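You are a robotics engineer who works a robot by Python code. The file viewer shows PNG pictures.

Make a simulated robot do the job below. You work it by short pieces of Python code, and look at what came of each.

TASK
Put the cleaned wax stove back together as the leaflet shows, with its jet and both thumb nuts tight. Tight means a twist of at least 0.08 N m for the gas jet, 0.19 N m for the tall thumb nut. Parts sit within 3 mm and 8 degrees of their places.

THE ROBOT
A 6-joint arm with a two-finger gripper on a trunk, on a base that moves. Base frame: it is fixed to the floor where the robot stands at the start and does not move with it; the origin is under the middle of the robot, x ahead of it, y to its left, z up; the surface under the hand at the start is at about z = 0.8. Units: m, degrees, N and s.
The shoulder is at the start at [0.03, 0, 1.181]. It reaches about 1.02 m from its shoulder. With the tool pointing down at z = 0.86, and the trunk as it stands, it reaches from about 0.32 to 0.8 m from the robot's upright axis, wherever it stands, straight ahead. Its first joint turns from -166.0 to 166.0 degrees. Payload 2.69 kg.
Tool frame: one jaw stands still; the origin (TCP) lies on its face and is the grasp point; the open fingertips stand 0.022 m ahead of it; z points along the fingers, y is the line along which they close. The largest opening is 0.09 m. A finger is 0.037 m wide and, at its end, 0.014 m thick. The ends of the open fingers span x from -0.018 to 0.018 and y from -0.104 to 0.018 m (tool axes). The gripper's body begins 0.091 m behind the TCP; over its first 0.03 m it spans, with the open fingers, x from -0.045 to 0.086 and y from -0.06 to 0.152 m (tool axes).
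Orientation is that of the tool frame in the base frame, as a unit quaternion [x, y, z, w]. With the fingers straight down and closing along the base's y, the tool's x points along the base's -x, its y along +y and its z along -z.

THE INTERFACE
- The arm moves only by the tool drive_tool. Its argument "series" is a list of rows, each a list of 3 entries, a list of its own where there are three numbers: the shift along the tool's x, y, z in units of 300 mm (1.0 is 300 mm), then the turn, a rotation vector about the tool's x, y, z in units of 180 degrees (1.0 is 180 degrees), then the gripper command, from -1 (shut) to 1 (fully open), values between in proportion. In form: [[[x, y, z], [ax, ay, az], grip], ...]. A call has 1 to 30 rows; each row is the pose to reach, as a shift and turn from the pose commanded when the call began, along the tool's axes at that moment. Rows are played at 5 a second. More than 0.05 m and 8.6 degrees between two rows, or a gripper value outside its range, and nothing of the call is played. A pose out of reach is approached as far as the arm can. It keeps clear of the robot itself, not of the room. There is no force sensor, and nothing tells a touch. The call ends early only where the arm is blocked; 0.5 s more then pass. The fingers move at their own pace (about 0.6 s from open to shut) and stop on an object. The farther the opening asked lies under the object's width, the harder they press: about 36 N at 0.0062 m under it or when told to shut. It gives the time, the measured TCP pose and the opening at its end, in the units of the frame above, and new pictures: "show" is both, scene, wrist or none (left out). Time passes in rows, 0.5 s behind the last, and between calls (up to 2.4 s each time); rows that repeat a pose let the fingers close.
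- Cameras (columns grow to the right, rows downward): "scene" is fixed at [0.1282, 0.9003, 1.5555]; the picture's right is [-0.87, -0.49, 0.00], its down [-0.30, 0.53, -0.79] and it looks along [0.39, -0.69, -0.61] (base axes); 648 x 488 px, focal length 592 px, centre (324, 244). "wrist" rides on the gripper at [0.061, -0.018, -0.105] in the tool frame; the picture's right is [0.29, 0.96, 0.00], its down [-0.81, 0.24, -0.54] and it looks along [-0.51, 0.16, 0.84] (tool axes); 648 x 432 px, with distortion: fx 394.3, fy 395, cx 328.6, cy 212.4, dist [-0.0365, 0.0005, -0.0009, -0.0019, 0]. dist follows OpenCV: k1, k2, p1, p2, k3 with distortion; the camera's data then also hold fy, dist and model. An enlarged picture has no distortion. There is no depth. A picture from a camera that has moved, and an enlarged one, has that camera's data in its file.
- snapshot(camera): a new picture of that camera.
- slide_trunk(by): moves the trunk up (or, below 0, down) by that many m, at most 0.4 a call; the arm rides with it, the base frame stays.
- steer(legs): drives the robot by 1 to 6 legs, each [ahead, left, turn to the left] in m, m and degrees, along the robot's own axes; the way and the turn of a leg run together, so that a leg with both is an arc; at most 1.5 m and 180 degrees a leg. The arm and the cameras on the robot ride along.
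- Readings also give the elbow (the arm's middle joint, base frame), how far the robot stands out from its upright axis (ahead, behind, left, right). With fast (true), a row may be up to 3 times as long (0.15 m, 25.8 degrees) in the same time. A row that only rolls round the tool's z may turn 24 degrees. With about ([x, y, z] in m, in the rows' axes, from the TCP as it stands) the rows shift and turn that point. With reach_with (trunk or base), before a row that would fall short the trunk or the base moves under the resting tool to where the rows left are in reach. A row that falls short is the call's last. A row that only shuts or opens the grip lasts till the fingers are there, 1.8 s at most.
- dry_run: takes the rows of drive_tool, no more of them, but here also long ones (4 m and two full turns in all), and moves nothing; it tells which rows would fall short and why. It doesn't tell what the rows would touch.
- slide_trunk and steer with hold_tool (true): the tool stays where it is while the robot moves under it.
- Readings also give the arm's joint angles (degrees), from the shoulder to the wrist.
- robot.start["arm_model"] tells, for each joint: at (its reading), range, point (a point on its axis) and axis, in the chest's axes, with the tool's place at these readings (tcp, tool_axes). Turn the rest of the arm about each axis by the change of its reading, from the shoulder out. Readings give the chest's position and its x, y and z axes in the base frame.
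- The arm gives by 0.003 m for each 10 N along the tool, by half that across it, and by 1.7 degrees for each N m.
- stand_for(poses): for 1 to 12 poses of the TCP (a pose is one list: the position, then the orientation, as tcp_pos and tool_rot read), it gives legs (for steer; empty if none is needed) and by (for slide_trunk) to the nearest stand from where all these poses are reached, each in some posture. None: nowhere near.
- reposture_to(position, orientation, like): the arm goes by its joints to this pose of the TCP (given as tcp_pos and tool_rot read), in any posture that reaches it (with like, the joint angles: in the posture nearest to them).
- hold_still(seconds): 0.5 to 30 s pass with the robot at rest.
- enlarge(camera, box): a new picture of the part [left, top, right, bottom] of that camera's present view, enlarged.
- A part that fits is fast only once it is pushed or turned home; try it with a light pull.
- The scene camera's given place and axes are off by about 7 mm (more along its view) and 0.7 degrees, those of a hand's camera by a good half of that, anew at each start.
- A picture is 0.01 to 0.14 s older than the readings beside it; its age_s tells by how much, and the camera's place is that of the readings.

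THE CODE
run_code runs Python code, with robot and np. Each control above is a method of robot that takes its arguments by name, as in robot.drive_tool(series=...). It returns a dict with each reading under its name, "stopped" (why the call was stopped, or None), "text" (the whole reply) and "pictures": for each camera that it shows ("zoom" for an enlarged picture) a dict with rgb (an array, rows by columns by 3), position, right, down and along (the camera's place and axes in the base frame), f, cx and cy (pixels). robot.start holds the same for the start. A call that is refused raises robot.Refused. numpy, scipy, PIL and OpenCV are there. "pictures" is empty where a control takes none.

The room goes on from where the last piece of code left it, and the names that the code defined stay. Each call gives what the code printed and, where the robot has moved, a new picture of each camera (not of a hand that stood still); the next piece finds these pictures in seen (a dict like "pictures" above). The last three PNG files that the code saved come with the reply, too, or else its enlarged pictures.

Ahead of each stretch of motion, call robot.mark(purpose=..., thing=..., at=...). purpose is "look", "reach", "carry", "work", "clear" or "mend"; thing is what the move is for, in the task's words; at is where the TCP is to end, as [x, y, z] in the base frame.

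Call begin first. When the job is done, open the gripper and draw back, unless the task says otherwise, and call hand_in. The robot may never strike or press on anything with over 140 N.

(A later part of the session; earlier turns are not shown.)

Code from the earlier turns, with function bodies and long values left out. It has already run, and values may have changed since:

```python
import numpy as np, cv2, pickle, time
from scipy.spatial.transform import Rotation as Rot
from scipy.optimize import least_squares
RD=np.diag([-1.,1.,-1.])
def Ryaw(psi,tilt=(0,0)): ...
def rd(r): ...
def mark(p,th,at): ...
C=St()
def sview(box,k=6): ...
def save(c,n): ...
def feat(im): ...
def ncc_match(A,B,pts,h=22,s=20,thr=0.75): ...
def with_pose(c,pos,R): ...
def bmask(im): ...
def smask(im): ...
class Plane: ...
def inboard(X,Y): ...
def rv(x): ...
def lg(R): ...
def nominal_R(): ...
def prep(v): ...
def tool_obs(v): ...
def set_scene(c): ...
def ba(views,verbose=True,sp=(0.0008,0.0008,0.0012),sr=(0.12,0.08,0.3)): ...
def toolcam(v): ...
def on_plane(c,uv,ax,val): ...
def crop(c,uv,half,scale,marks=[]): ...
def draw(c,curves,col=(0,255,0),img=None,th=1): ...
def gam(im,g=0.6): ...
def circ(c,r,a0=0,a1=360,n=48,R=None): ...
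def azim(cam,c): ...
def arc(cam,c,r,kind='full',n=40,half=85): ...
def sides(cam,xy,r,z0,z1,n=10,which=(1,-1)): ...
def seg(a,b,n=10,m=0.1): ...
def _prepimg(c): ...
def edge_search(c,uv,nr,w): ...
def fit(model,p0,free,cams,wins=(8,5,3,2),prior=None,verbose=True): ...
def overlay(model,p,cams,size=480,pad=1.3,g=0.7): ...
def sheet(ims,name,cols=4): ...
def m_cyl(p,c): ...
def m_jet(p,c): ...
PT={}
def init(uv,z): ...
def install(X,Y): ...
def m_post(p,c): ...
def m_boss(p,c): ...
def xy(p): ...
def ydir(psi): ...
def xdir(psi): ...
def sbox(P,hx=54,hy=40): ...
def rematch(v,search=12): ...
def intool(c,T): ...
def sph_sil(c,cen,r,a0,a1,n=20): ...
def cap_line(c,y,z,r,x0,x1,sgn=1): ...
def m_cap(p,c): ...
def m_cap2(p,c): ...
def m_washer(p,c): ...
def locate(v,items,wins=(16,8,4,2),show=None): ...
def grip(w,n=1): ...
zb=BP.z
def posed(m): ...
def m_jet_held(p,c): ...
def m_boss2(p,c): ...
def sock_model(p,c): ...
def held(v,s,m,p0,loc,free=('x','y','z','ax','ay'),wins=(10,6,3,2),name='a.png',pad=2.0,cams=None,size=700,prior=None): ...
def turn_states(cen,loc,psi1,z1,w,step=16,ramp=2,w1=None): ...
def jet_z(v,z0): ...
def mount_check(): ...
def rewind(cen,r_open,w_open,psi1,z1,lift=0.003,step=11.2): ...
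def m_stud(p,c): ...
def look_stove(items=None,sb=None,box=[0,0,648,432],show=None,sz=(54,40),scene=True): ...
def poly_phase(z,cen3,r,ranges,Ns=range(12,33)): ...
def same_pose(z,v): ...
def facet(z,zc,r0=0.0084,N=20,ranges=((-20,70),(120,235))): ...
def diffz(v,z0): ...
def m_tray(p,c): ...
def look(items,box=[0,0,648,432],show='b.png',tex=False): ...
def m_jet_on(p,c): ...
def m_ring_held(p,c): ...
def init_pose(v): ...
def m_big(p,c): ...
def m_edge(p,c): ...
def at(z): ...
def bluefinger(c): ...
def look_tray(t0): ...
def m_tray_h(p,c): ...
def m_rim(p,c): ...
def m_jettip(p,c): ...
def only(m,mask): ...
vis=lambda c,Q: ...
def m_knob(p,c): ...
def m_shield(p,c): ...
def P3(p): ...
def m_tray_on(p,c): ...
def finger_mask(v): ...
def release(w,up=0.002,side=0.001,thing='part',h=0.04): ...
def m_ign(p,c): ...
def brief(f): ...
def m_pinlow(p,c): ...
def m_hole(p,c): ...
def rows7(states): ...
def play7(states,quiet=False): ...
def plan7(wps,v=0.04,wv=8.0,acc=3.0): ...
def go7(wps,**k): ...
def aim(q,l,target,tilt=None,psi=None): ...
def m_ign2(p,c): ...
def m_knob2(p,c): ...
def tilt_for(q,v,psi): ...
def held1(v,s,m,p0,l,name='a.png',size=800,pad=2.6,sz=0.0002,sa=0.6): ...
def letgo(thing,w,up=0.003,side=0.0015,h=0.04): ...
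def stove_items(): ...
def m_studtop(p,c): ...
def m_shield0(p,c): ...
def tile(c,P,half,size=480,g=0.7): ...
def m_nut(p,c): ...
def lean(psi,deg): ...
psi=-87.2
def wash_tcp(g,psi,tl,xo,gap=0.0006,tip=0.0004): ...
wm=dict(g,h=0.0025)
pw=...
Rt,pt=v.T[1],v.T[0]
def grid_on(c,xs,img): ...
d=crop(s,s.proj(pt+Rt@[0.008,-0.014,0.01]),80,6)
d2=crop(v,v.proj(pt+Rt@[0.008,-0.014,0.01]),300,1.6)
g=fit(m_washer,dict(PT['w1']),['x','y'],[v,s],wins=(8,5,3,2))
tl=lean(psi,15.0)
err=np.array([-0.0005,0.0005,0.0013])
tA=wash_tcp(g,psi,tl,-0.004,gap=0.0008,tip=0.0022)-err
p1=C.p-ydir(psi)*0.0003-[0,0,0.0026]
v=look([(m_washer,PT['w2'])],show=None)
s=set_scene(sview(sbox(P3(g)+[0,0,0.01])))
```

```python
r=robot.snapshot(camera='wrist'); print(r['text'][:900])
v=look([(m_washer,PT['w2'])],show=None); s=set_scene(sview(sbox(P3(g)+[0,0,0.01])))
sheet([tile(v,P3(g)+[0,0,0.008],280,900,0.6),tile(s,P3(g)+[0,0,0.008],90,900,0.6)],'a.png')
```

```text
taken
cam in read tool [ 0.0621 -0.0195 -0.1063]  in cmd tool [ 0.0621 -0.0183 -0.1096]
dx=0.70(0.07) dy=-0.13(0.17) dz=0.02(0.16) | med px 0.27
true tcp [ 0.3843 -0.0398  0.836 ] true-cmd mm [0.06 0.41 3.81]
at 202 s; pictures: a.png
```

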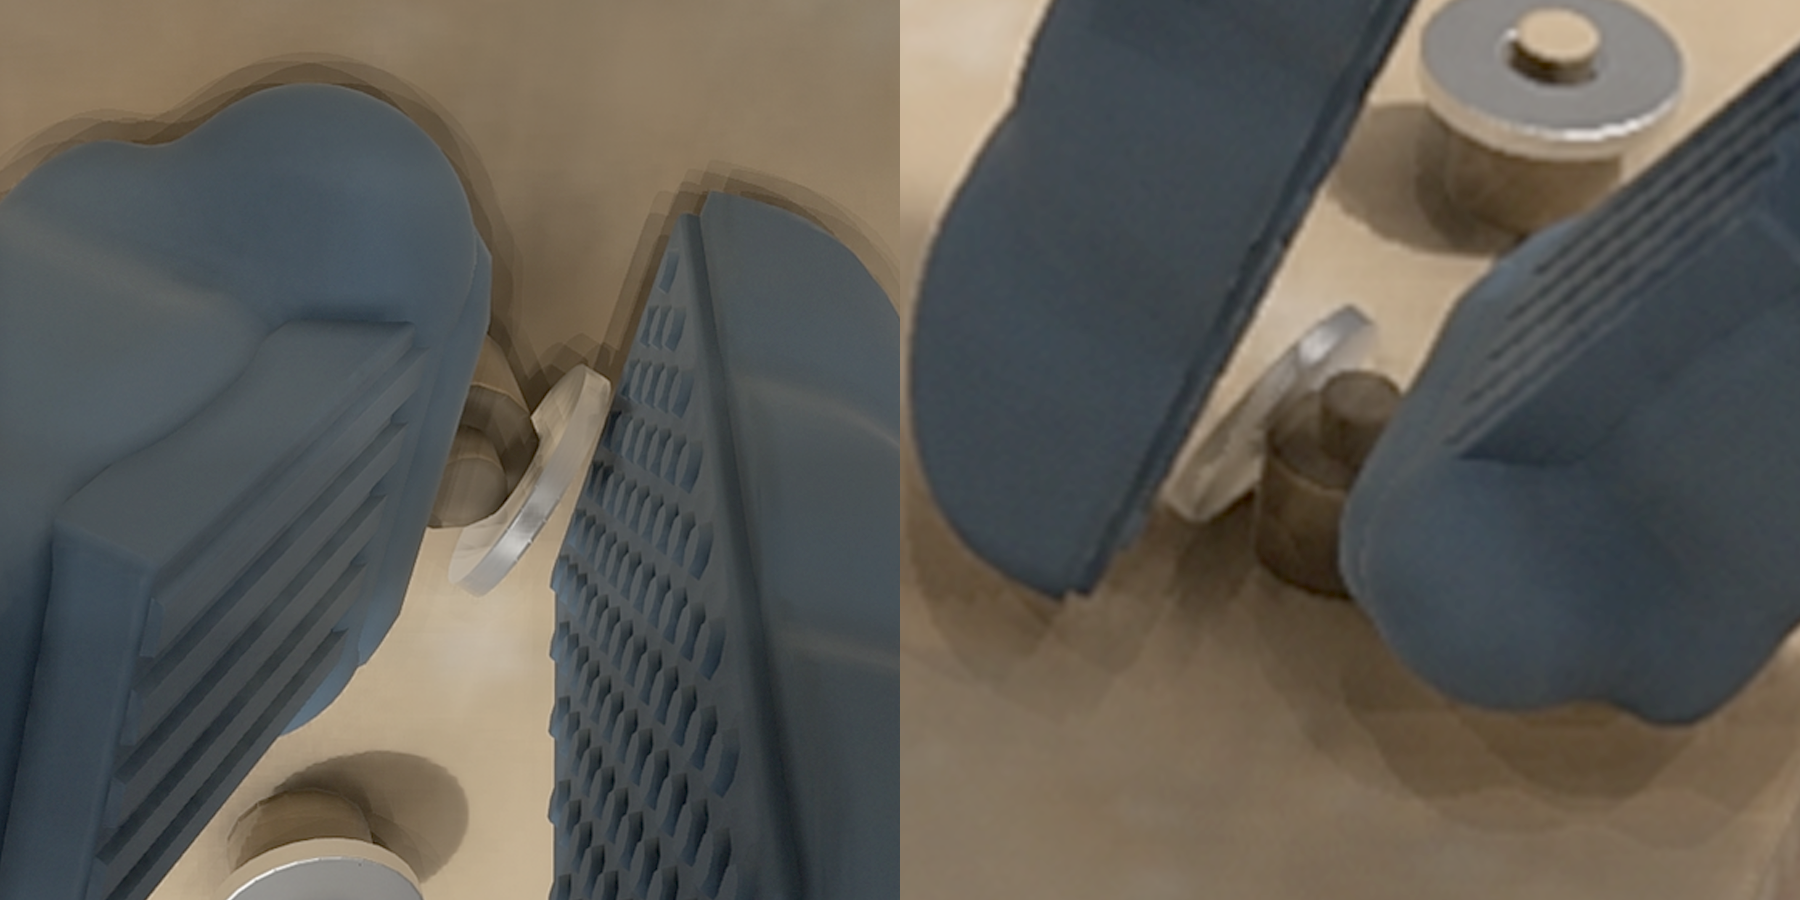

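```python
code='''
def axis_of(p):
    el,az=np.radians([p['ael'],p['aaz']]); return np.array([np.cos(el)*np.cos(az),np.cos(el)*np.sin(az),np.sin(el)])
def disc_curves(p,c,inner=True):
    a=axis_of(p); o=np.array([p['x'],p['y'],p['z']]); d=c.pos-o; d/=np.linalg.norm(d)
    sg=np.sign(a@d); u=d-a*(a@d); u/=np.linalg.norm(u); w=np.cross(a,u)
    def cir(off,r,a0,a1,n): t=np.radians(np.linspace(a0,a1,n)); return o+a*off+r*(np.cos(t)[:,None]*u+np.sin(t)[:,None]*w)
    T=p.get('t',0.0025)/2; r=p.get('r',0.00875)
    cu=[cir(sg*T,r,-85,85,30),cir(-sg*T,r,-85,85,30),cir(sg*T,r,95,265,30)]
    if inner and abs(a@d)>0.35: cu.append(cir(sg*T,0.00355,-80,80,16))
    return cu
'''
open('lib9.py','w').write(code); exec(code)
# corner points picked in the two tiles
def tile_uv(c,P,half,size,uv): return c.proj(np.array(P))+(np.array(uv,float)-size/2)*(2*half/size)
Pc=P3(g)+[0,0,0.008]
def sil(c,pts,half): return [tile_uv(c,Pc,half,900,p) for p in pts]
wv_=sil(v,[(598,372),(467,590)],280); sv_=sil(s,[(1365-900,316),(1180-900,512)],90)
p0=dict(x=0.3838,y=-0.046,z=zb+0.0085,ael=25,aaz=-15)
best=None
for az in (-30,-15,0):
  for dy in (-0.002,0.001):
    p=fit(disc_curves,dict(p0,aaz=az,y=p0['y']+dy),['x','y','z','ael','aaz'],[v,s],wins=(20,12,8,5,3))
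    best=p if best is None else best
sheet(overlay(disc_curves,p,[v,s],size=900,pad=2),'a.png'); wl=p
am=robot.start['arm_model']; print(am); print(C.m.keys(), C.m.get('j'))
```

```text
x=386.04(0.10) y=-49.43(0.15) z=816.33(0.21) ael=31.03(0.17) aaz=-34.39(0.22) | med px 0.79
x=384.75(0.09) y=-45.69(0.13) z=818.47(0.19) ael=25.52(0.19) aaz=-31.46(0.21) | med px 0.81
x=377.84(0.11) y=-39.14(0.16) z=832.61(0.24) ael=23.87(0.15) aaz=-21.05(0.17) | med px 0.76
x=384.93(0.10) y=-46.09(0.14) z=819.48(0.21) ael=20.10(0.13) aaz=-14.53(0.14) | med px 0.61
x=393.83(0.15) y=-69.35(0.24) z=801.25(0.43) ael=15.74(0.23) aaz=3.17(0.25) | med px 0.18
x=391.41(0.23) y=-58.06(0.60) z=804.18(0.53) ael=26.30(0.18) aaz=-2.79(0.20) | med px 0.80
{'at': [28.16, 24.11, 0.0, 103.01, 0.03, 52.79, -28.18], 'range': [[-164.0, 164.0], [-84.0, 118.0], [0.0, 0.0], [2.0, 147.0], [-164.0, 164.0], [-115.0, 115.0], [-172.0, 172.0]], 'point': [[0.0273, 0.0012, -0.1724], [0.0269, 0.0014, 0.0007], [0.0704, -0.0219, 0.112], [0.2038, -0.0933, 0.3554], [0.3092, -0.1497, 0.315], [0.4886, -0.2457, 0.1619], [0.4889, -0.2458, 0.0919]], 'axis': [[0.0026, -0.0012, -1.0], [0.4719, 0.8817, 0.0002], [0.0, 0.0, 0.0], [0.4719, 0.8817, 0.0002], [0.7047, -0.377, -0.6011], [0.4722, 0.8815, 0.0006], [0.0042, -0.0016, -1.0]], 'slides': [False, False, False, False, False, False, False], 'tcp': [0.4896, -0.2461, -0.0761], 'tool_axes': [[-1.0, -0.0001, -0.0042], [0.0, 1.0, -0.0016], [0.0042, -0.0016, -1.0]]}
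dict_keys(['t', 'p', 'R', 'w', 'j', 'stopped', 'chest', 'base']) [  8.4  44.5   0.  144.4  -7.3 -23.8  85.7]
at 202 s; pictures: a.png
```

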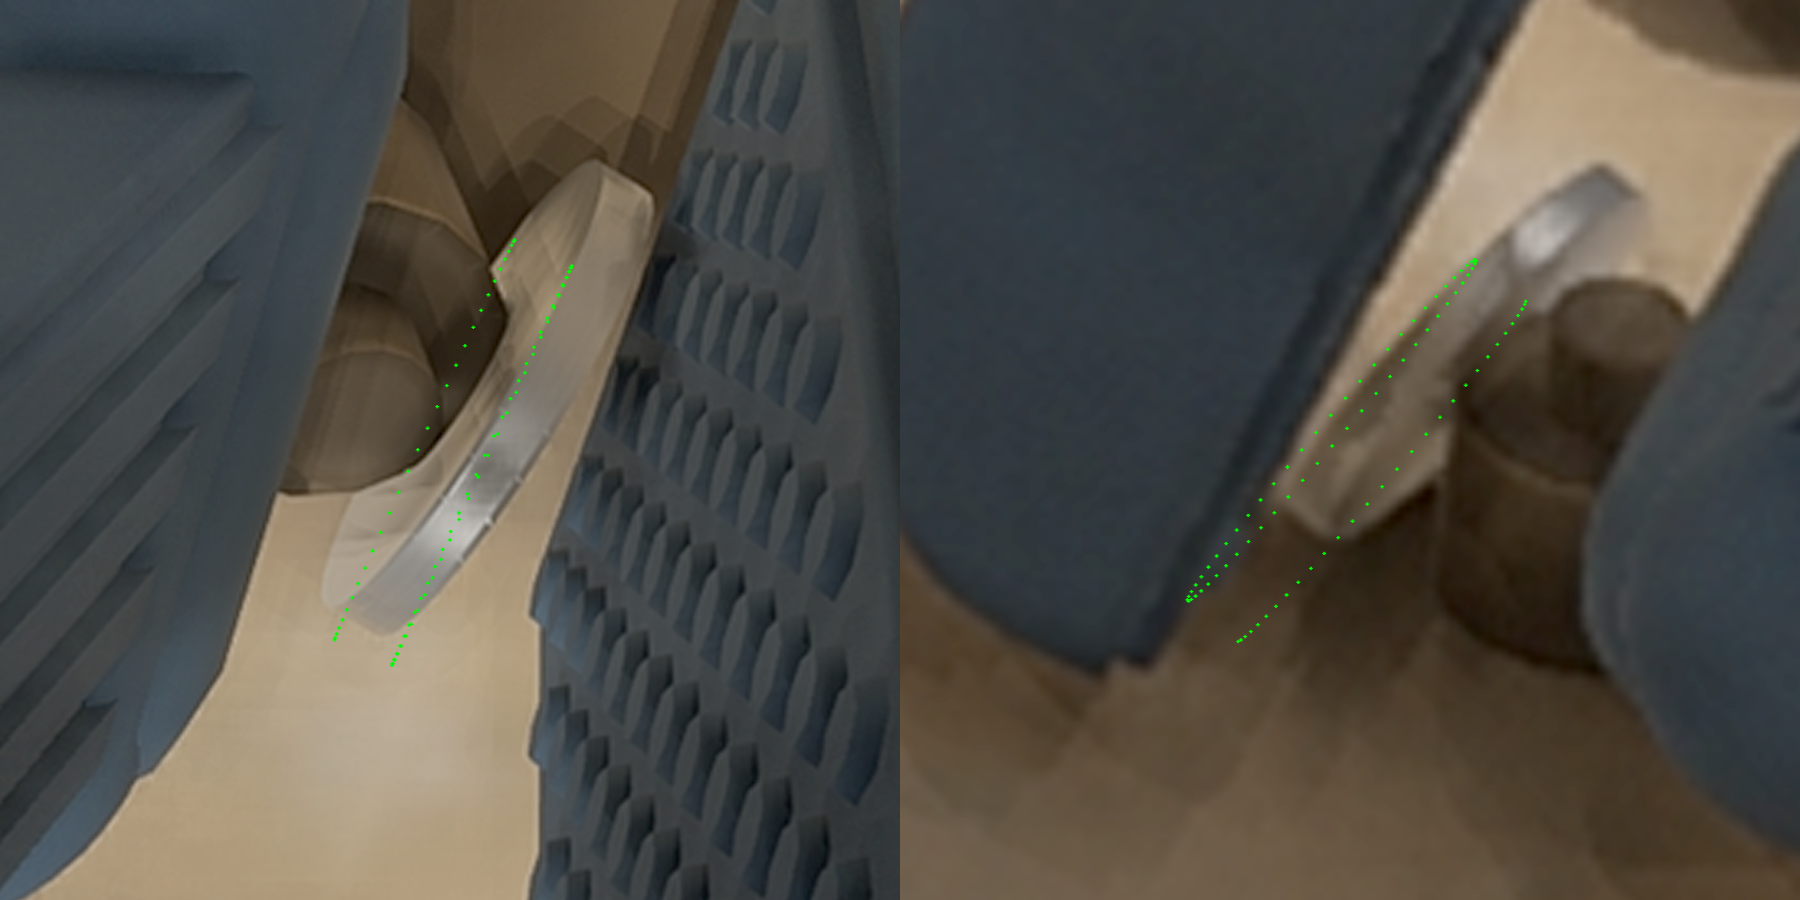

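```python
def ov_crop(model,p,c,size,pad):
    uv=c.proj(np.concatenate(model(p,c))); lo,hi=uv.min(0),uv.max(0); half=int(max(hi-lo)/2*pad+8)
    return crop(c,(lo+hi)/2,half,size/(2*half))
dv=ov_crop(disc_curves,wl,v,900,2); ds=ov_crop(disc_curves,wl,s,900,2)
def circ_disc(p,off,n=240):
    a=axis_of(p); u=np.cross(a,[0,0,1.0]); u/=np.linalg.norm(u); w=np.cross(a,u); t=np.linspace(0,2*np.pi,n)
    return np.array([p['x'],p['y'],p['z']])+a*off+0.00875*(np.cos(t)[:,None]*u+np.sin(t)[:,None]*w)
def dist_poly(Q,U):
    A,B=U[:-1],U[1:]; d=B-A; t=np.clip(((Q[:,None]-A)*d).sum(2)/((d*d).sum(1)+1e-9),0,1)
    return np.linalg.norm(Q[:,None]-A-t[...,None]*d,axis=2).min(1)
obs=[(dv,-1,[(602,162),(596,210),(570,290),(520,395),(470,470),(420,530),(370,585),(345,603),(570,172),(530,208),(492,268),(350,500),(330,555),(323,590)]),
     (dv,1,[(655,205),(648,245),(620,320),(570,415),(520,485),(490,522),(440,585),(395,630)]),
     (ds,1,[(700,165),(660,185),(610,230),(540,295),(460,385),(405,460),(383,510)]),
     (ds,-1,[(745,200),(440,540),(480,525),(540,480),(740,240)])]
def fit_pts(obs,p0):
    ks=['x','y','z','ael','aaz']
    def res(x):
        p=dict(zip(ks,x)); return np.concatenate([dist_poly(np.array(Q,float),c.proj(circ_disc(p,sg*0.00125))) for c,sg,Q in obs])
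    r=least_squares(res,[p0[k] for k in ks],x_scale=[1e-3,1e-3,1e-3,5,5],loss='soft_l1',f_scale=5)
    return dict(zip(ks,r.x)),r.cost
R_=sorted([fit_pts(obs,dict(x=0.3845,y=-0.046,z=zb+0.0085,ael=e,aaz=a)) for e in (18,28) for a in (-25,-10)],key=lambda t:t[1])
for p,c_ in R_: print({k:round(x,4) for k,x in p.items()},round(c_,1))
wl=R_[0][0]; print('centre height',(wl['z']-zb)*1000,'lowest',(min(circ_disc(wl,-0.00125)[:,2].min(),circ_disc(wl,0.00125)[:,2].min())-zb)*1000)
for sg in (1,-1):
    Pt=(circ_disc(wl,sg*0.00125)-v.T[0])@v.T[1]; k=Pt[:,1].argmax(); print('closest to pad',(Pt[k]*1000).round(1))
sheet(overlay(disc_curves,wl,[v,s],size=900,pad=2),'a.png')
```

```text
{'x': np.float64(0.3842), 'y': np.float64(-0.0451), 'z': np.float64(0.8206), 'ael': np.float64(20.7235), 'aaz': np.float64(-13.7333)} 755.7
{'x': np.float64(0.3842), 'y': np.float64(-0.0451), 'z': np.float64(0.8206), 'ael': np.float64(20.7235), 'aaz': np.float64(-13.7333)} 755.7
{'x': np.float64(0.3842), 'y': np.float64(-0.0451), 'z': np.float64(0.8206), 'ael': np.float64(20.7235), 'aaz': np.float64(-13.7332)} 755.7
{'x': np.float64(0.3842), 'y': np.float64(-0.0451), 'z': np.float64(0.8206), 'ael': np.float64(20.7235), 'aaz': np.float64(-13.7333)} 755.7
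centre height 8.122219167789213 lowest -0.5037921517708766
closest to pad [ 2.  -0.5 17.9]
closest to pad [ 2.7 -2.9 18.2]
at 202 s; pictures: a.png
```

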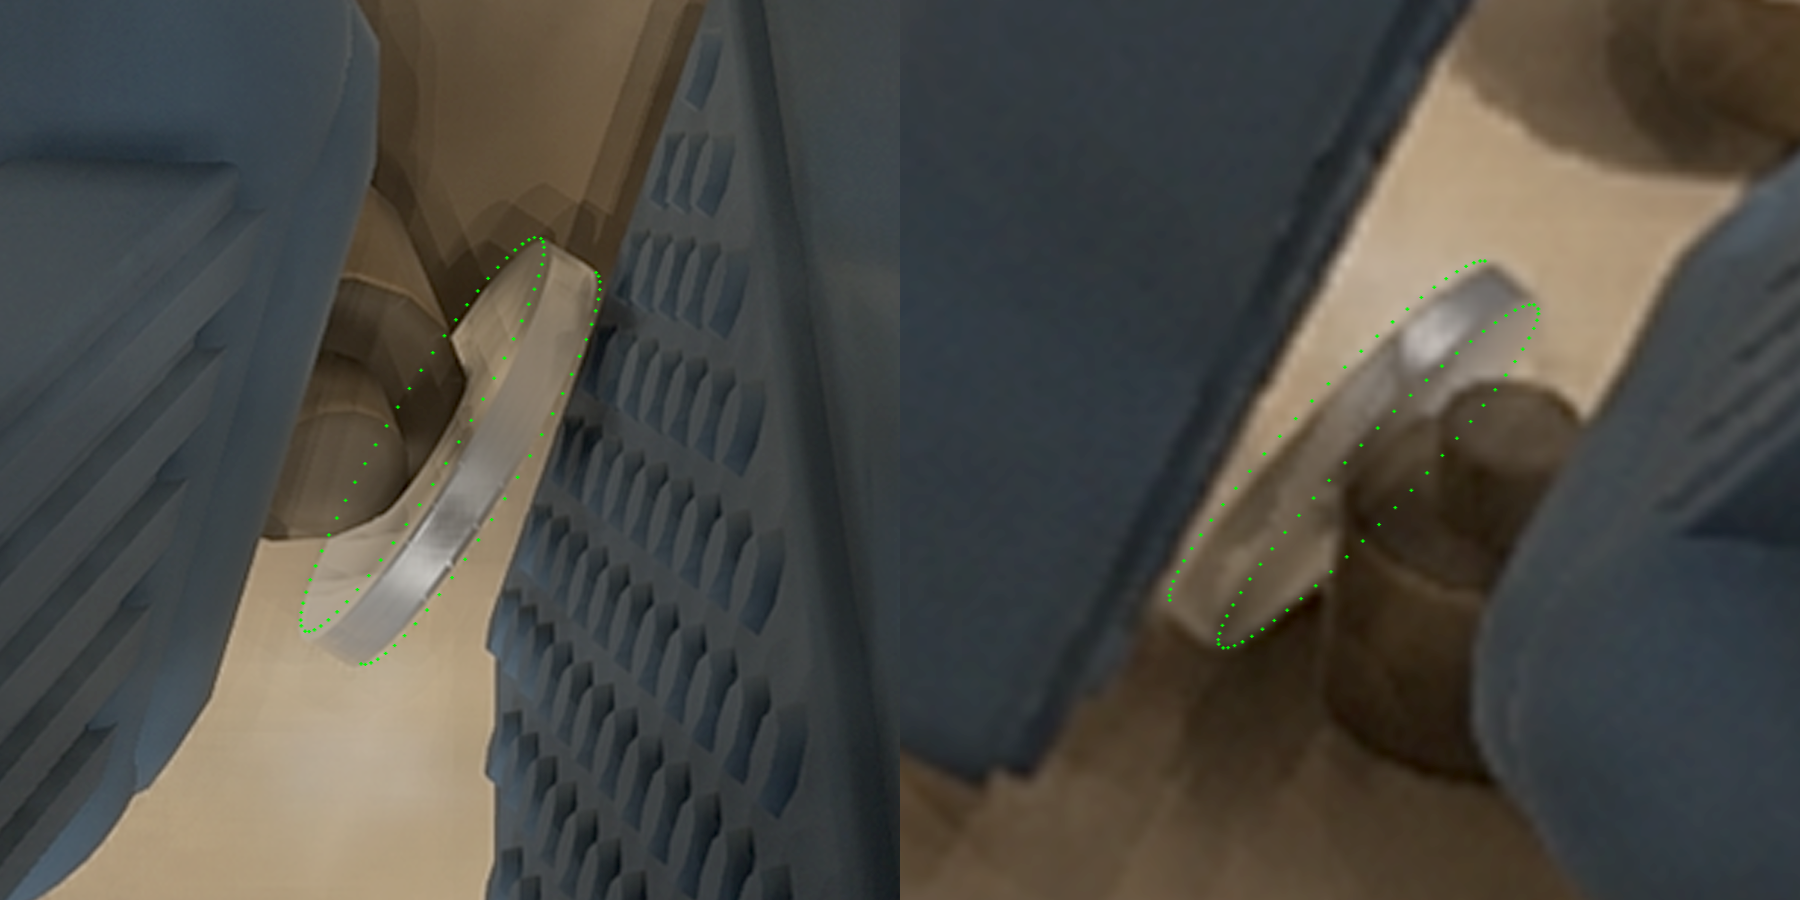

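```python
code='''
AM=robot.start['arm_model']; JI=[0,1,3,4,5,6]
def fk(j,chest=np.array([0,0,1.1805])):
    R=np.eye(3); t=np.zeros(3); ax=[]; pts=[]
    for i in JI:
        a=np.array(AM['axis'][i]); a/=np.linalg.norm(a); p=np.array(AM['point'][i])
        ax.append(R@a); pts.append(R@p+t+chest)
        Ri=Rot.from_rotvec(a*np.radians(j[i]-AM['at'][i])).as_matrix()
        t=R@(p-Ri@p)+t; R=R@Ri
    return R@np.array(AM['tcp'])+t+chest, R@np.array(AM['tool_axes']).T, np.array(ax), np.array(pts)
def ik(p,R,j0,it=30):
    j=np.array(j0,float)
    for _ in range(it):
        q,Q,ax,pts=fk(j); e=np.r_[p-q,Rot.from_matrix(R@Q.T).as_rotvec()*0.3]
        if np.linalg.norm(e)<2e-5: break
        J=np.r_[np.cross(ax,q-pts).T,ax.T*0.3]
        d=J.T@np.linalg.solve(J@J.T+1e-5*np.eye(6),e); d*=min(1,0.3/np.abs(d).max()); j[JI]+=np.degrees(d)
    return j,np.linalg.norm(e)
def Rtool(psi,lean=0.0,pitch=0.0):
    """yaw, then pitch about the closing axis (camera side up), then lean about the level axis that lowers the moving jaw"""
    y=ydir(psi); x=xdir(psi); Rp=Rot.from_rotvec(y*np.radians(pitch)).as_matrix()
    if (Rot.from_rotvec(y*0.1).as_matrix()@x)[2]<0: Rp=Rp.T
    Rl=Rot.from_rotvec(np.radians(np.r_[y[1],-y[0],0])*lean).as_matrix()
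    return Rl@Rp@Ryaw(psi)
'''
open('lib10.py','w').write(code); exec(code)
print(C.m['chest'], C.m['base']); q_,Q_,_,_=fk(C.m['j']); print(q_-C.m['p'],np.degrees(Rot.from_matrix(Q_@C.m['R'].T).as_rotvec()))
def trace(keys,j0,n=20,show=4):
    j=np.array(j0,float)
    for a,b in zip(keys[:-1],keys[1:]):
        a=np.array(a,float); b=np.array(b,float); mx=0
        for k in range(1,n+1):
            s_=a+(b-a)*k/n; j1,e=ik(s_[:3],Rtool(*s_[3:6]),j); mx=max(mx,np.abs(j1-j).max()); j=j1
            if k%(n//show)==0: print(s_.round(3),j[JI].round(0),'%.4f'%e)
        print('  max step',round(mx,1))
    return j
k0=np.r_[C.p,-87.2,15,0]
j1=trace([k0,[0.39,-0.04,0.88,-87.2,15,0],[0.393,-0.055,0.88,166,15,0],[0.393,-0.055,0.835,166,15,0]],C.m['j'])
```

```text
[ 0.0019 -0.0005  1.1799] [-0.0017  0.0002 -0.3   ]
[-0.0045  0.0016  0.0023] [ 0.0066 -0.3679  0.0353]
[  0.386  -0.04    0.844 -87.2    15.      0.   ] [  9.  43. 144.  -8. -22.  87.] 0.0000
[  0.387  -0.04    0.856 -87.2    15.      0.   ] [  8.  41. 144.  -9. -20.  87.] 0.0000
[  0.389  -0.04    0.868 -87.2    15.      0.   ] [  8.  39. 144. -10. -18.  88.] 0.0000
[  0.39  -0.04   0.88 -87.2   15.     0.  ] [  8.  36. 145. -11. -16.  89.] 0.0000
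  max step 1.0
[  0.391  -0.044   0.88  -23.9    15.      0.   ] [  17.   38.  137. -103.  -15.  111.] 0.0000
[ 0.392 -0.048  0.88  39.4   15.     0.   ] [  13.   40.  127. -160.  -27.  108.] 0.0000
[  0.392  -0.051   0.88  102.7    15.      0.   ] [   5.   41.  125. -189.  -29.   81.] 0.0000
[  0.393  -0.055   0.88  166.     15.      0.   ] [  -0.   39.  132. -229.  -19.   63.] 0.0000
  max step 20.8
[  0.393  -0.055   0.869 166.     15.      0.   ] [  -0.   41.  132. -233.  -18.   66.] 0.0000
[  0.393  -0.055   0.857 166.     15.      0.   ] [  -0.   42.  132. -236.  -18.   70.] 0.0000
[  0.393  -0.055   0.846 166.     15.      0.   ] [  -0.   44.  131. -240.  -17.   73.] 0.0000
[  0.393  -0.055   0.835 166.     15.      0.   ] [  -0.   46.  131. -243.  -16.   77.] 0.0000
  max step 0.8
at 202 s; pictures: none, as the robot has not moved
```

```python
for k in [(166,15,0),(93,0,69),(-87,0,69)]: print(k,Rtool(*k).round(2).T.tolist())
jh,e=ik(np.array([0.393,-0.055,0.88]),Rtool(166,15,0),[0,40,0,132,-55,19,-110]); print(jh.round(0),e)
print('to s2'); ja=trace([[0.393,-0.055,0.88,166,15,0],[0.393,-0.055,0.835,166,15,0],[0.393,-0.055,0.9,166,15,0],[0.42,0.1,0.95,140,5,25],[0.44,0.42,0.93,93,0,69],[0.442,0.415,0.895,93,0,69]],jh,show=2)
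print('to s1'); jb=trace([[0.393,-0.055,0.9,166,15,0],[0.42,0.1,0.95,220,5,25],[0.466,0.275,0.93,273,0,69],[0.466,0.275,0.895,273,0,69]],jh,show=4)
print('w2 pitched'); 
for ps in (93,130,-87,-130):
  for j0 in ([0,60,0,110,-90,70,0],[0,60,0,110,90,70,0],[0,60,0,110,90,70,170],[0,60,0,110,-90,70,-170]):
    j,e=ik(np.array([0.375,-0.089,0.836]),Rtool(ps,3,65),j0,80); print(ps,j[JI].round(0),round(e,4))
```

```text
(166, 15, 0) [[0.97, -0.24, 0.0], [-0.23, -0.94, 0.26], [-0.06, -0.25, -0.97]]
(93, 0, 69) [[0.02, -0.36, 0.93], [-1.0, -0.05, -0.0], [0.05, -0.93, -0.36]]
(-87, 0, 69) [[-0.02, 0.36, 0.93], [1.0, 0.05, 0.0], [-0.05, 0.93, -0.36]]
[  -1.   39.    0.  132.  -49.   19. -117.] 6.718642863418277e-07
to s2
[  0.393  -0.055   0.857 166.     15.      0.   ] [  -1.   42.  132.  -56.   18. -110.] 0.0000
[  0.393  -0.055   0.835 166.     15.      0.   ] [  -1.   46.  131.  -63.   16. -103.] 0.0000
  max step 0.8
[  0.393  -0.055   0.867 166.     15.      0.   ] [  -1.   41.  132.  -53.   18. -114.] 0.0000
[  0.393  -0.055   0.9   166.     15.      0.   ] [  -1.   36.  133.  -44.   21. -123.] 0.0000
  max step 1.1
[  0.406   0.022   0.925 153.     10.     12.5  ] [-13.  31. 137. -60.  18. -83.] 0.0000
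[  0.42   0.1    0.95 140.     5.    25.  ] [-28.  30. 135. -69.  27. -48.] 0.0000
  max step 4.6
[  0.43   0.26   0.94 116.5    2.5   47.  ] [-52.  49. 105. -47.  63. -30.] 0.0000
[ 0.44  0.42  0.93 93.    0.   69.  ] [-58.  88.  30. -38. 120. -36.] 0.0000
  max step 15.2
[ 0.441  0.418  0.913 93.     0.    69.   ] [-58.  90.  28. -38. 120. -36.] 0.0000
[ 0.442  0.415  0.895 93.     0.    69.   ] [-58.  93.  25. -39. 120. -37.] 0.0000
  max step 0.4
to s1
[  0.4    -0.016   0.912 179.5    12.5     6.25 ] [  -6.   32.  139.  -70.   14. -106.] 0.0000
[  0.406   0.022   0.925 193.     10.     12.5  ] [  -9.   29.  143. -119.   10.  -67.] 0.0000
[  0.413   0.061   0.938 206.5     7.5    18.75 ] [ -10.   27.  145. -173.   12.  -25.] 0.0000
[  0.42   0.1    0.95 220.     5.    25.  ] [  -9.   26.  146. -210.   18.   -1.] 0.0000
  max step 12.0
[  0.432   0.144   0.945 233.25    3.75   36.   ] [  -7.   31.  144. -226.   33.   -1.] 0.0000
[  0.443   0.188   0.94  246.5     2.5    47.   ] [  -5.   39.  139. -242.   46.    0.] 0.0000
[  0.454   0.231   0.935 259.75    1.25   58.   ] [  -5.   47.  129. -257.   57.    4.] 0.0000
[  0.466   0.275   0.93  273.      0.     69.   ] [  -7.   56.  116. -270.   69.   10.] 0.0000
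  max step 3.3
[  0.466   0.275   0.921 273.      0.     69.   ] [  -7.   57.  115. -270.   69.    9.] 0.0000
[  0.466   0.275   0.913 273.      0.     69.   ] [  -7.   58.  114. -269.   69.    8.] 0.0000
[  0.466   0.275   0.904 273.      0.     69.   ] [  -7.   59.  114. -269.   69.    8.] 0.0000
[  0.466   0.275   0.895 273.      0.     69.   ] [  -7.   60.  113. -269.   69.    7.] 0.0000
  max step 0.2
w2 pitched
93 [-20.  66. 124. -76.  62.   7.] 0.0
93 [-20.  66. 124. 284.  62.   7.] 0.0
93 [-20.  66. 124. 104. -62. 187.] 0.0
93 [-20.  66. 124. -76.  62.   7.] 0.0
130 [ -20.   72.  141. -119.   78.   28.] 0.0
130 [-20.  72. 141. 241.  78.  28.] 0.0
130 [-20.  72. 141. 241.  78.  28.] 0.0
130 [ -20.   72.  141. -119.   78.   28.] 0.0
-87 [ 41.  67. 107.  46.  69.   2.] 0.0
-87 [ 41.  67. 107.  46.  69.   2.] 0.0
-87 [ 41.  67. 107.  46.  69.   2.] 0.0
-87 [  41.   67.  107. -134.  -69. -178.] 0.0
-130 [  51.   66.  129. -272.   63.  -20.] 0.0
-130 [ 51.  66. 129.  88.  63. -20.] 0.0
-130 [ 51.  66. 129.  88.  63. -20.] 0.0
-130 [  51.   66.  129. -272.   63.  -20.] 0.0
at 202 s; pictures: none, as the robot has not moved
```

```python
code='''
def to_state(p,R,w,near):
    z=R[:,2]; d=np.array([0,0,-1.0]); ax=np.cross(d,z); s=np.linalg.norm(ax); ang=np.arctan2(s,d@z)
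    tv=ax/s*ang if s>1e-9 else np.zeros(3)
    M=Rot.from_rotvec(tv).as_matrix().T@R@RD.T; ps=np.degrees(np.arctan2(M[1,0],M[0,0])); ps+=360*np.round((near-ps)/360)
    return np.r_[p,ps,w,np.degrees(tv[:2])]
def wp(p,R,w,speed=None,near=None):
    s=to_state(p,R,w,C.psi if near is None else near); return (s[:3],s[3],w,speed,s[5:7])
def Rc(): return Ryaw(C.psi,C.tilt)
def joints_along(st,j0=None):
    j=np.array(C.m['j'] if j0 is None else j0,float); out=[]
    for s in st: j,e=ik(s[:3],Ryaw(s[3],s[5:7]),j); out.append(np.r_[j[JI],e*1000])
    return np.array(out)
'''
open('lib11.py','w').write(code); exec(code)
def rim_grasp(wl,th=15.0,x0=-0.010,gap=0.001,tip=0.0003):
    a=axis_of(wl); c=np.array([wl['x'],wl['y'],wl['z']])
    # yaw so that the leaning pad is square to the washer's plane
    ps=min(np.arange(-215,-170,0.1),key=lambda p_:abs(Rtool(p_,th)[:,1]@a)); R=Rtool(ps,th)
    # washer centre in tool: (x0,-(r+gap),zc) with the fixed tip 'tip' above the board
    y=-(0.00875+gap); zc=0.022-(c[2]-zb-tip-R[2,1]*y)/(-R[2,2])
    return c-R@np.array([x0,y,zc]),R,ps,zc
wl['z']=zb+0.0086
tg,Rg,ps,zc=rim_grasp(wl,tip=0.0025); print(tg,ps,zc,(tg+Rg@[0,0,0.022])[2]-zb, (Rg.T@axis_of(wl)).round(3))
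hov=tg+[0,0,0.026]-np.array([-0.0003,0.0005,0.0017])
p0=C.p.copy()
st=plan7([(p0+[0,0,0.005],C.psi,0.013,0.004),(p0+[0.001,0,0.02],C.psi,0.021,0.012),(p0+[0.002,0,0.036],C.psi-6,0.021,0.015),((p0+hov)/2+[0,0,0.022],(C.psi+ps)/2,0.021,None,lean((C.psi+ps)/2,15)),wp(hov+[0,0,0.004],Rg,0.021,None,ps),wp(hov,Rg,0.021,0.006,ps)],wv=7)
J=joints_along(st); print(len(st)); print(J[::3].round(0)); print(robot.dry_run(series=rows7(st))['text'])
```

```text
[ 0.3916 -0.0542  0.8362] -199.60000000000088 0.013072310673294991 0.0025000000000000577 [ 0.93  -0.001 -0.367]
23
[[  9.  45. 143.  -7. -23.  86.   0.]
 [  9.  41. 144.  -9. -20.  89.   0.]
 [  6.  38. 144.   5. -16.  96.   0.]
 [  3.  38. 143.  30. -14.  94.   0.]
 [ -0.  39. 141.  57. -14.  89.   0.]
 [ -0.  39. 137.  89. -13.  76.   0.]
 [ -0.  40. 134. 118. -15.  67.   0.]
 [ -0.  42. 131. 131. -19.  68.   0.]]
every row is in reach
at 202 s; pictures: scene, wrist
```

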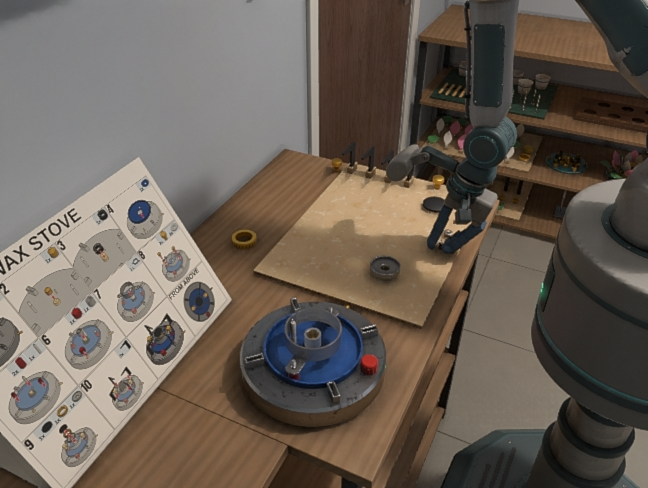

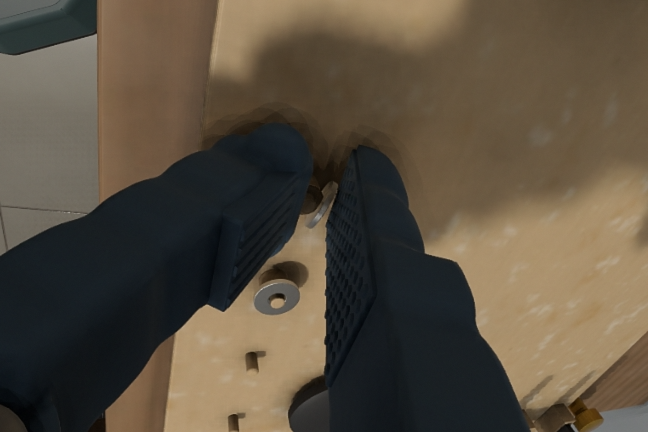

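```python
mark('mend','washer',p0+[0.002,0,0.034])
go7([(p0+[0,0,0.005],C.psi,0.013,0.004),(p0+[0.001,0,0.02],C.psi,0.021,0.012),(p0+[0.002,0,0.034],C.psi,0.021,0.015)],acc=2)
v=look([(m_washer,PT['w2'])],show=None); s=set_scene(sview(sbox(P3(g)+[0,0,0.01]))); Vl1,Sl1=v,s
sheet(overlay(disc_curves,wl,[v,s],size=900,pad=2.6),'a.png')
```

```text
t 203.9 cmd [ 0.3862 -0.0402  0.8662] yaw -87.2 | meas-cmd mm [ 0.47 -0.73  1.7 ] deg [0.01 0.29 0.15] | w 23.6 (cmd 21.0) j7 87.6 chest z 1.1798
cam in read tool [ 0.0631 -0.02   -0.1051]  in cmd tool [ 0.0622 -0.0187 -0.1068]
dx=0.46(0.07) dy=0.29(0.16) dz=-0.88(0.21) | med px 0.21
true tcp [ 0.3862 -0.0397  0.8668] true-cmd mm [0.   0.46 0.6 ]
at 204 s; pictures: scene, wrist, a.png
```

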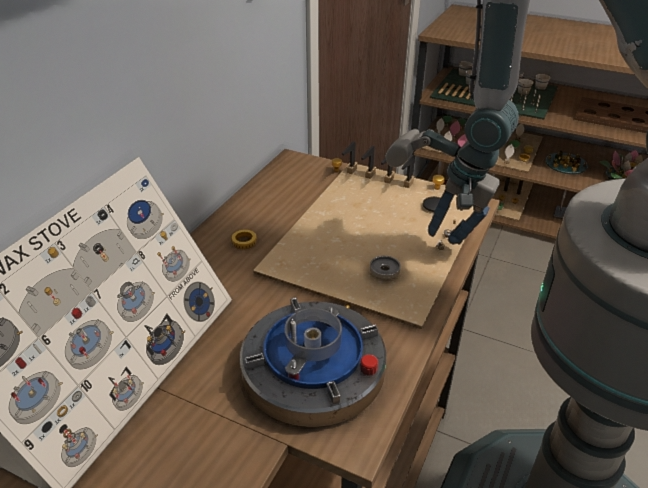

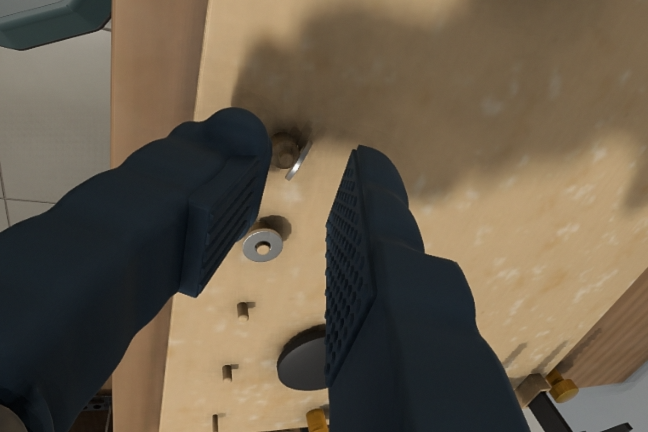

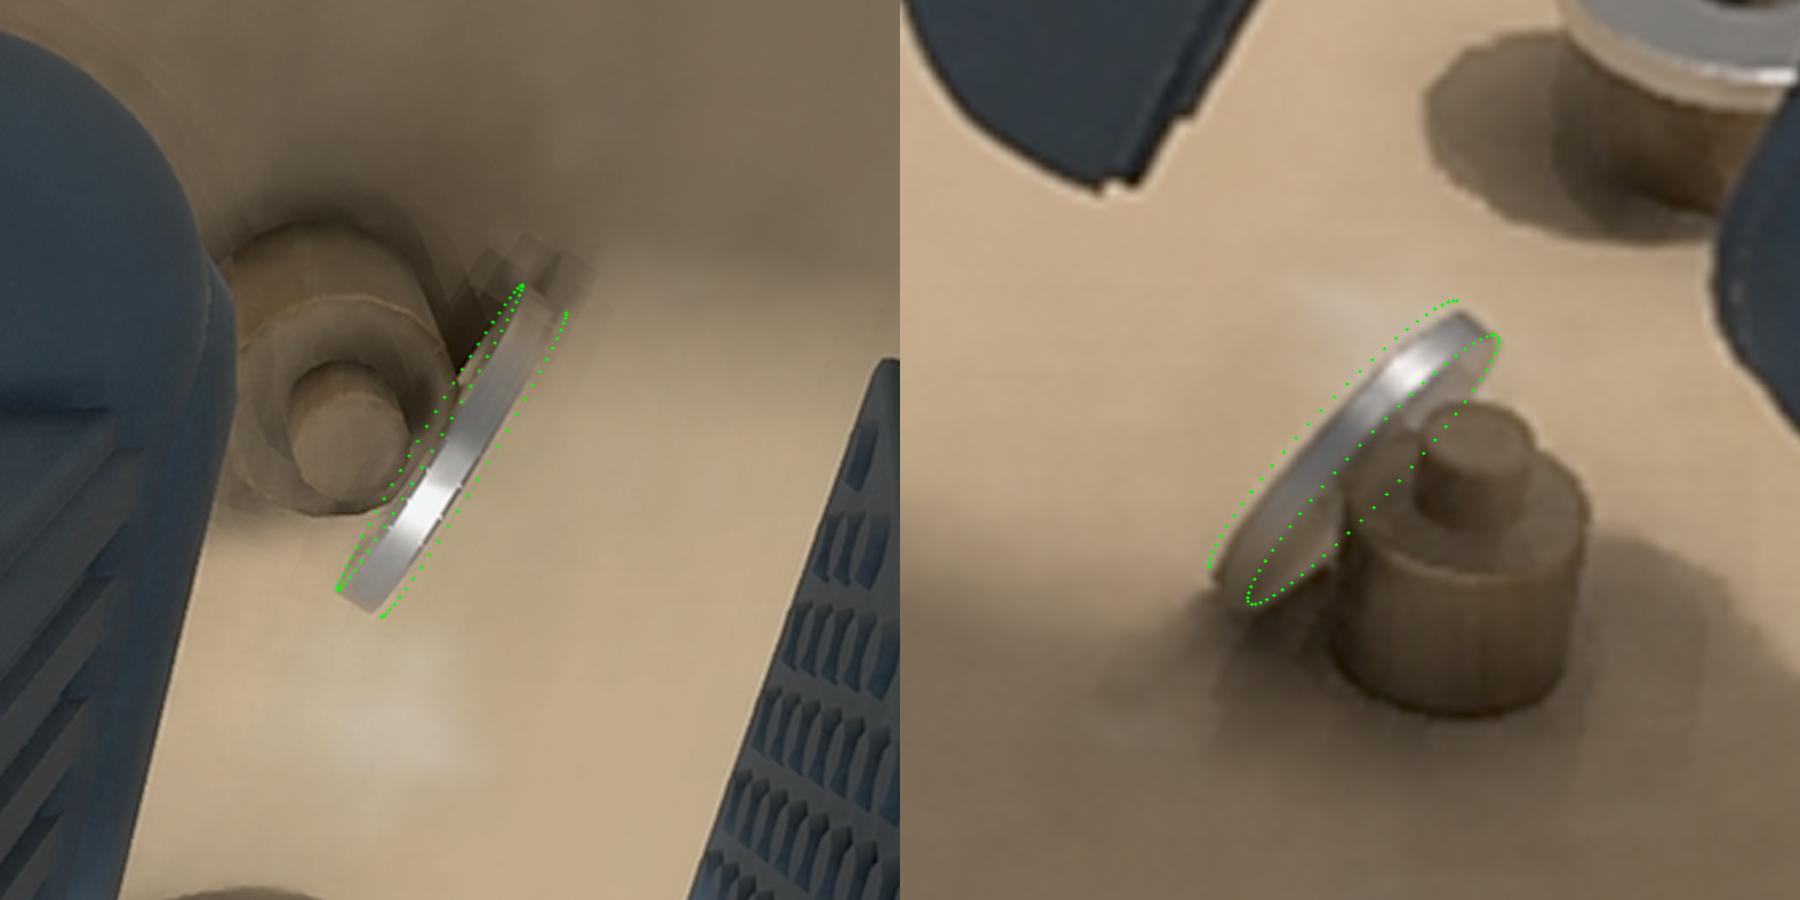

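```python
wl2=fit(disc_curves,dict(wl,t=0.0022,r=0.00875,z=zb+0.0083),['x','y','z','ael','aaz','t'],[v,s],wins=(4,3,2))
print((wl2['z']-zb)*1000)
sheet(overlay(disc_curves,wl2,[v,s],size=700,pad=1.6),'c.png')
wl=dict(wl2,z=zb+0.0085)
tg,Rg,ps,zc=rim_grasp(wl,tip=0.0025); print(ps,zc)
hov=tg+[0,0,0.022]-np.array([-0.0003,0.0005,0.0015])
mark('mend','washer',hov)
pm=(C.psi+ps)/2
go7([((C.p+hov)/2+[0,0,0.008],pm,C.w,None,lean(pm,15)),wp(hov+[0,0,0.003],Rg,C.w,None,ps),wp(hov,Rg,C.w,0.006,ps)],wv=7)
print(C.m['j'])
def m_ped(p,c):
    o=(p['x'],p['y']); return [arc(c,(*o,zb+p['H']),p['rp'],n=30),arc(c,(*o,zb),p['r'],'front',half=60),arc(c,(*o,zb+p['h']),p['r'],'front',half=60)]
PED=fit(m_ped,dict(x=0.378,y=-0.0438,r=0.0052,rp=0.0024,h=0.0088,H=0.0126),['x','y','r','rp','h','H'],[Vl1,Sl1],wins=(5,3,2))
v=look([(m_washer,PT['w2']),(disc_curves,wl)]); s=set_scene(sview(sbox(P3(g)+[0,0,0.01])))
sheet(overlay(disc_curves,wl,[v,s],size=900,pad=3),'a.png')
```

```text
x=384.34(0.06) y=-45.78(0.13) z=819.99(0.17) ael=20.40(0.14) aaz=-14.47(0.12) t=1.98(0.03) | med px 0.23
7.553501535595086
-200.20000000000084 0.013175838291336103
t 208.2 cmd [ 0.392  -0.0554  0.8567] yaw -200.2 | meas-cmd mm [0.15 0.87 0.81] deg [-0.15  0.15 -0.03] | w 20.3 (cmd 21.0) j7 71.5 chest z 1.1798
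[ -0.7  41.8   0.  131.9 128.6 -18.4  71.5]
x=378.13(0.04) y=-43.97(0.07) r=5.91(0.07) rp=2.80(0.02) h=8.48(0.08) H=12.68(0.11) | med px 0.28
cam in read tool [ 0.0603 -0.0182 -0.1051]  in cmd tool [ 0.0603 -0.0191 -0.106 ]
dx=-1.55(0.06) dy=-1.03(0.03) dz=-0.34(0.09) | med px 0.26
true tcp [ 0.3903 -0.0557  0.8574] true-cmd mm [-1.69 -0.34  0.74]
at 208 s; pictures: scene, wrist, c.png, b.png, a.png
```

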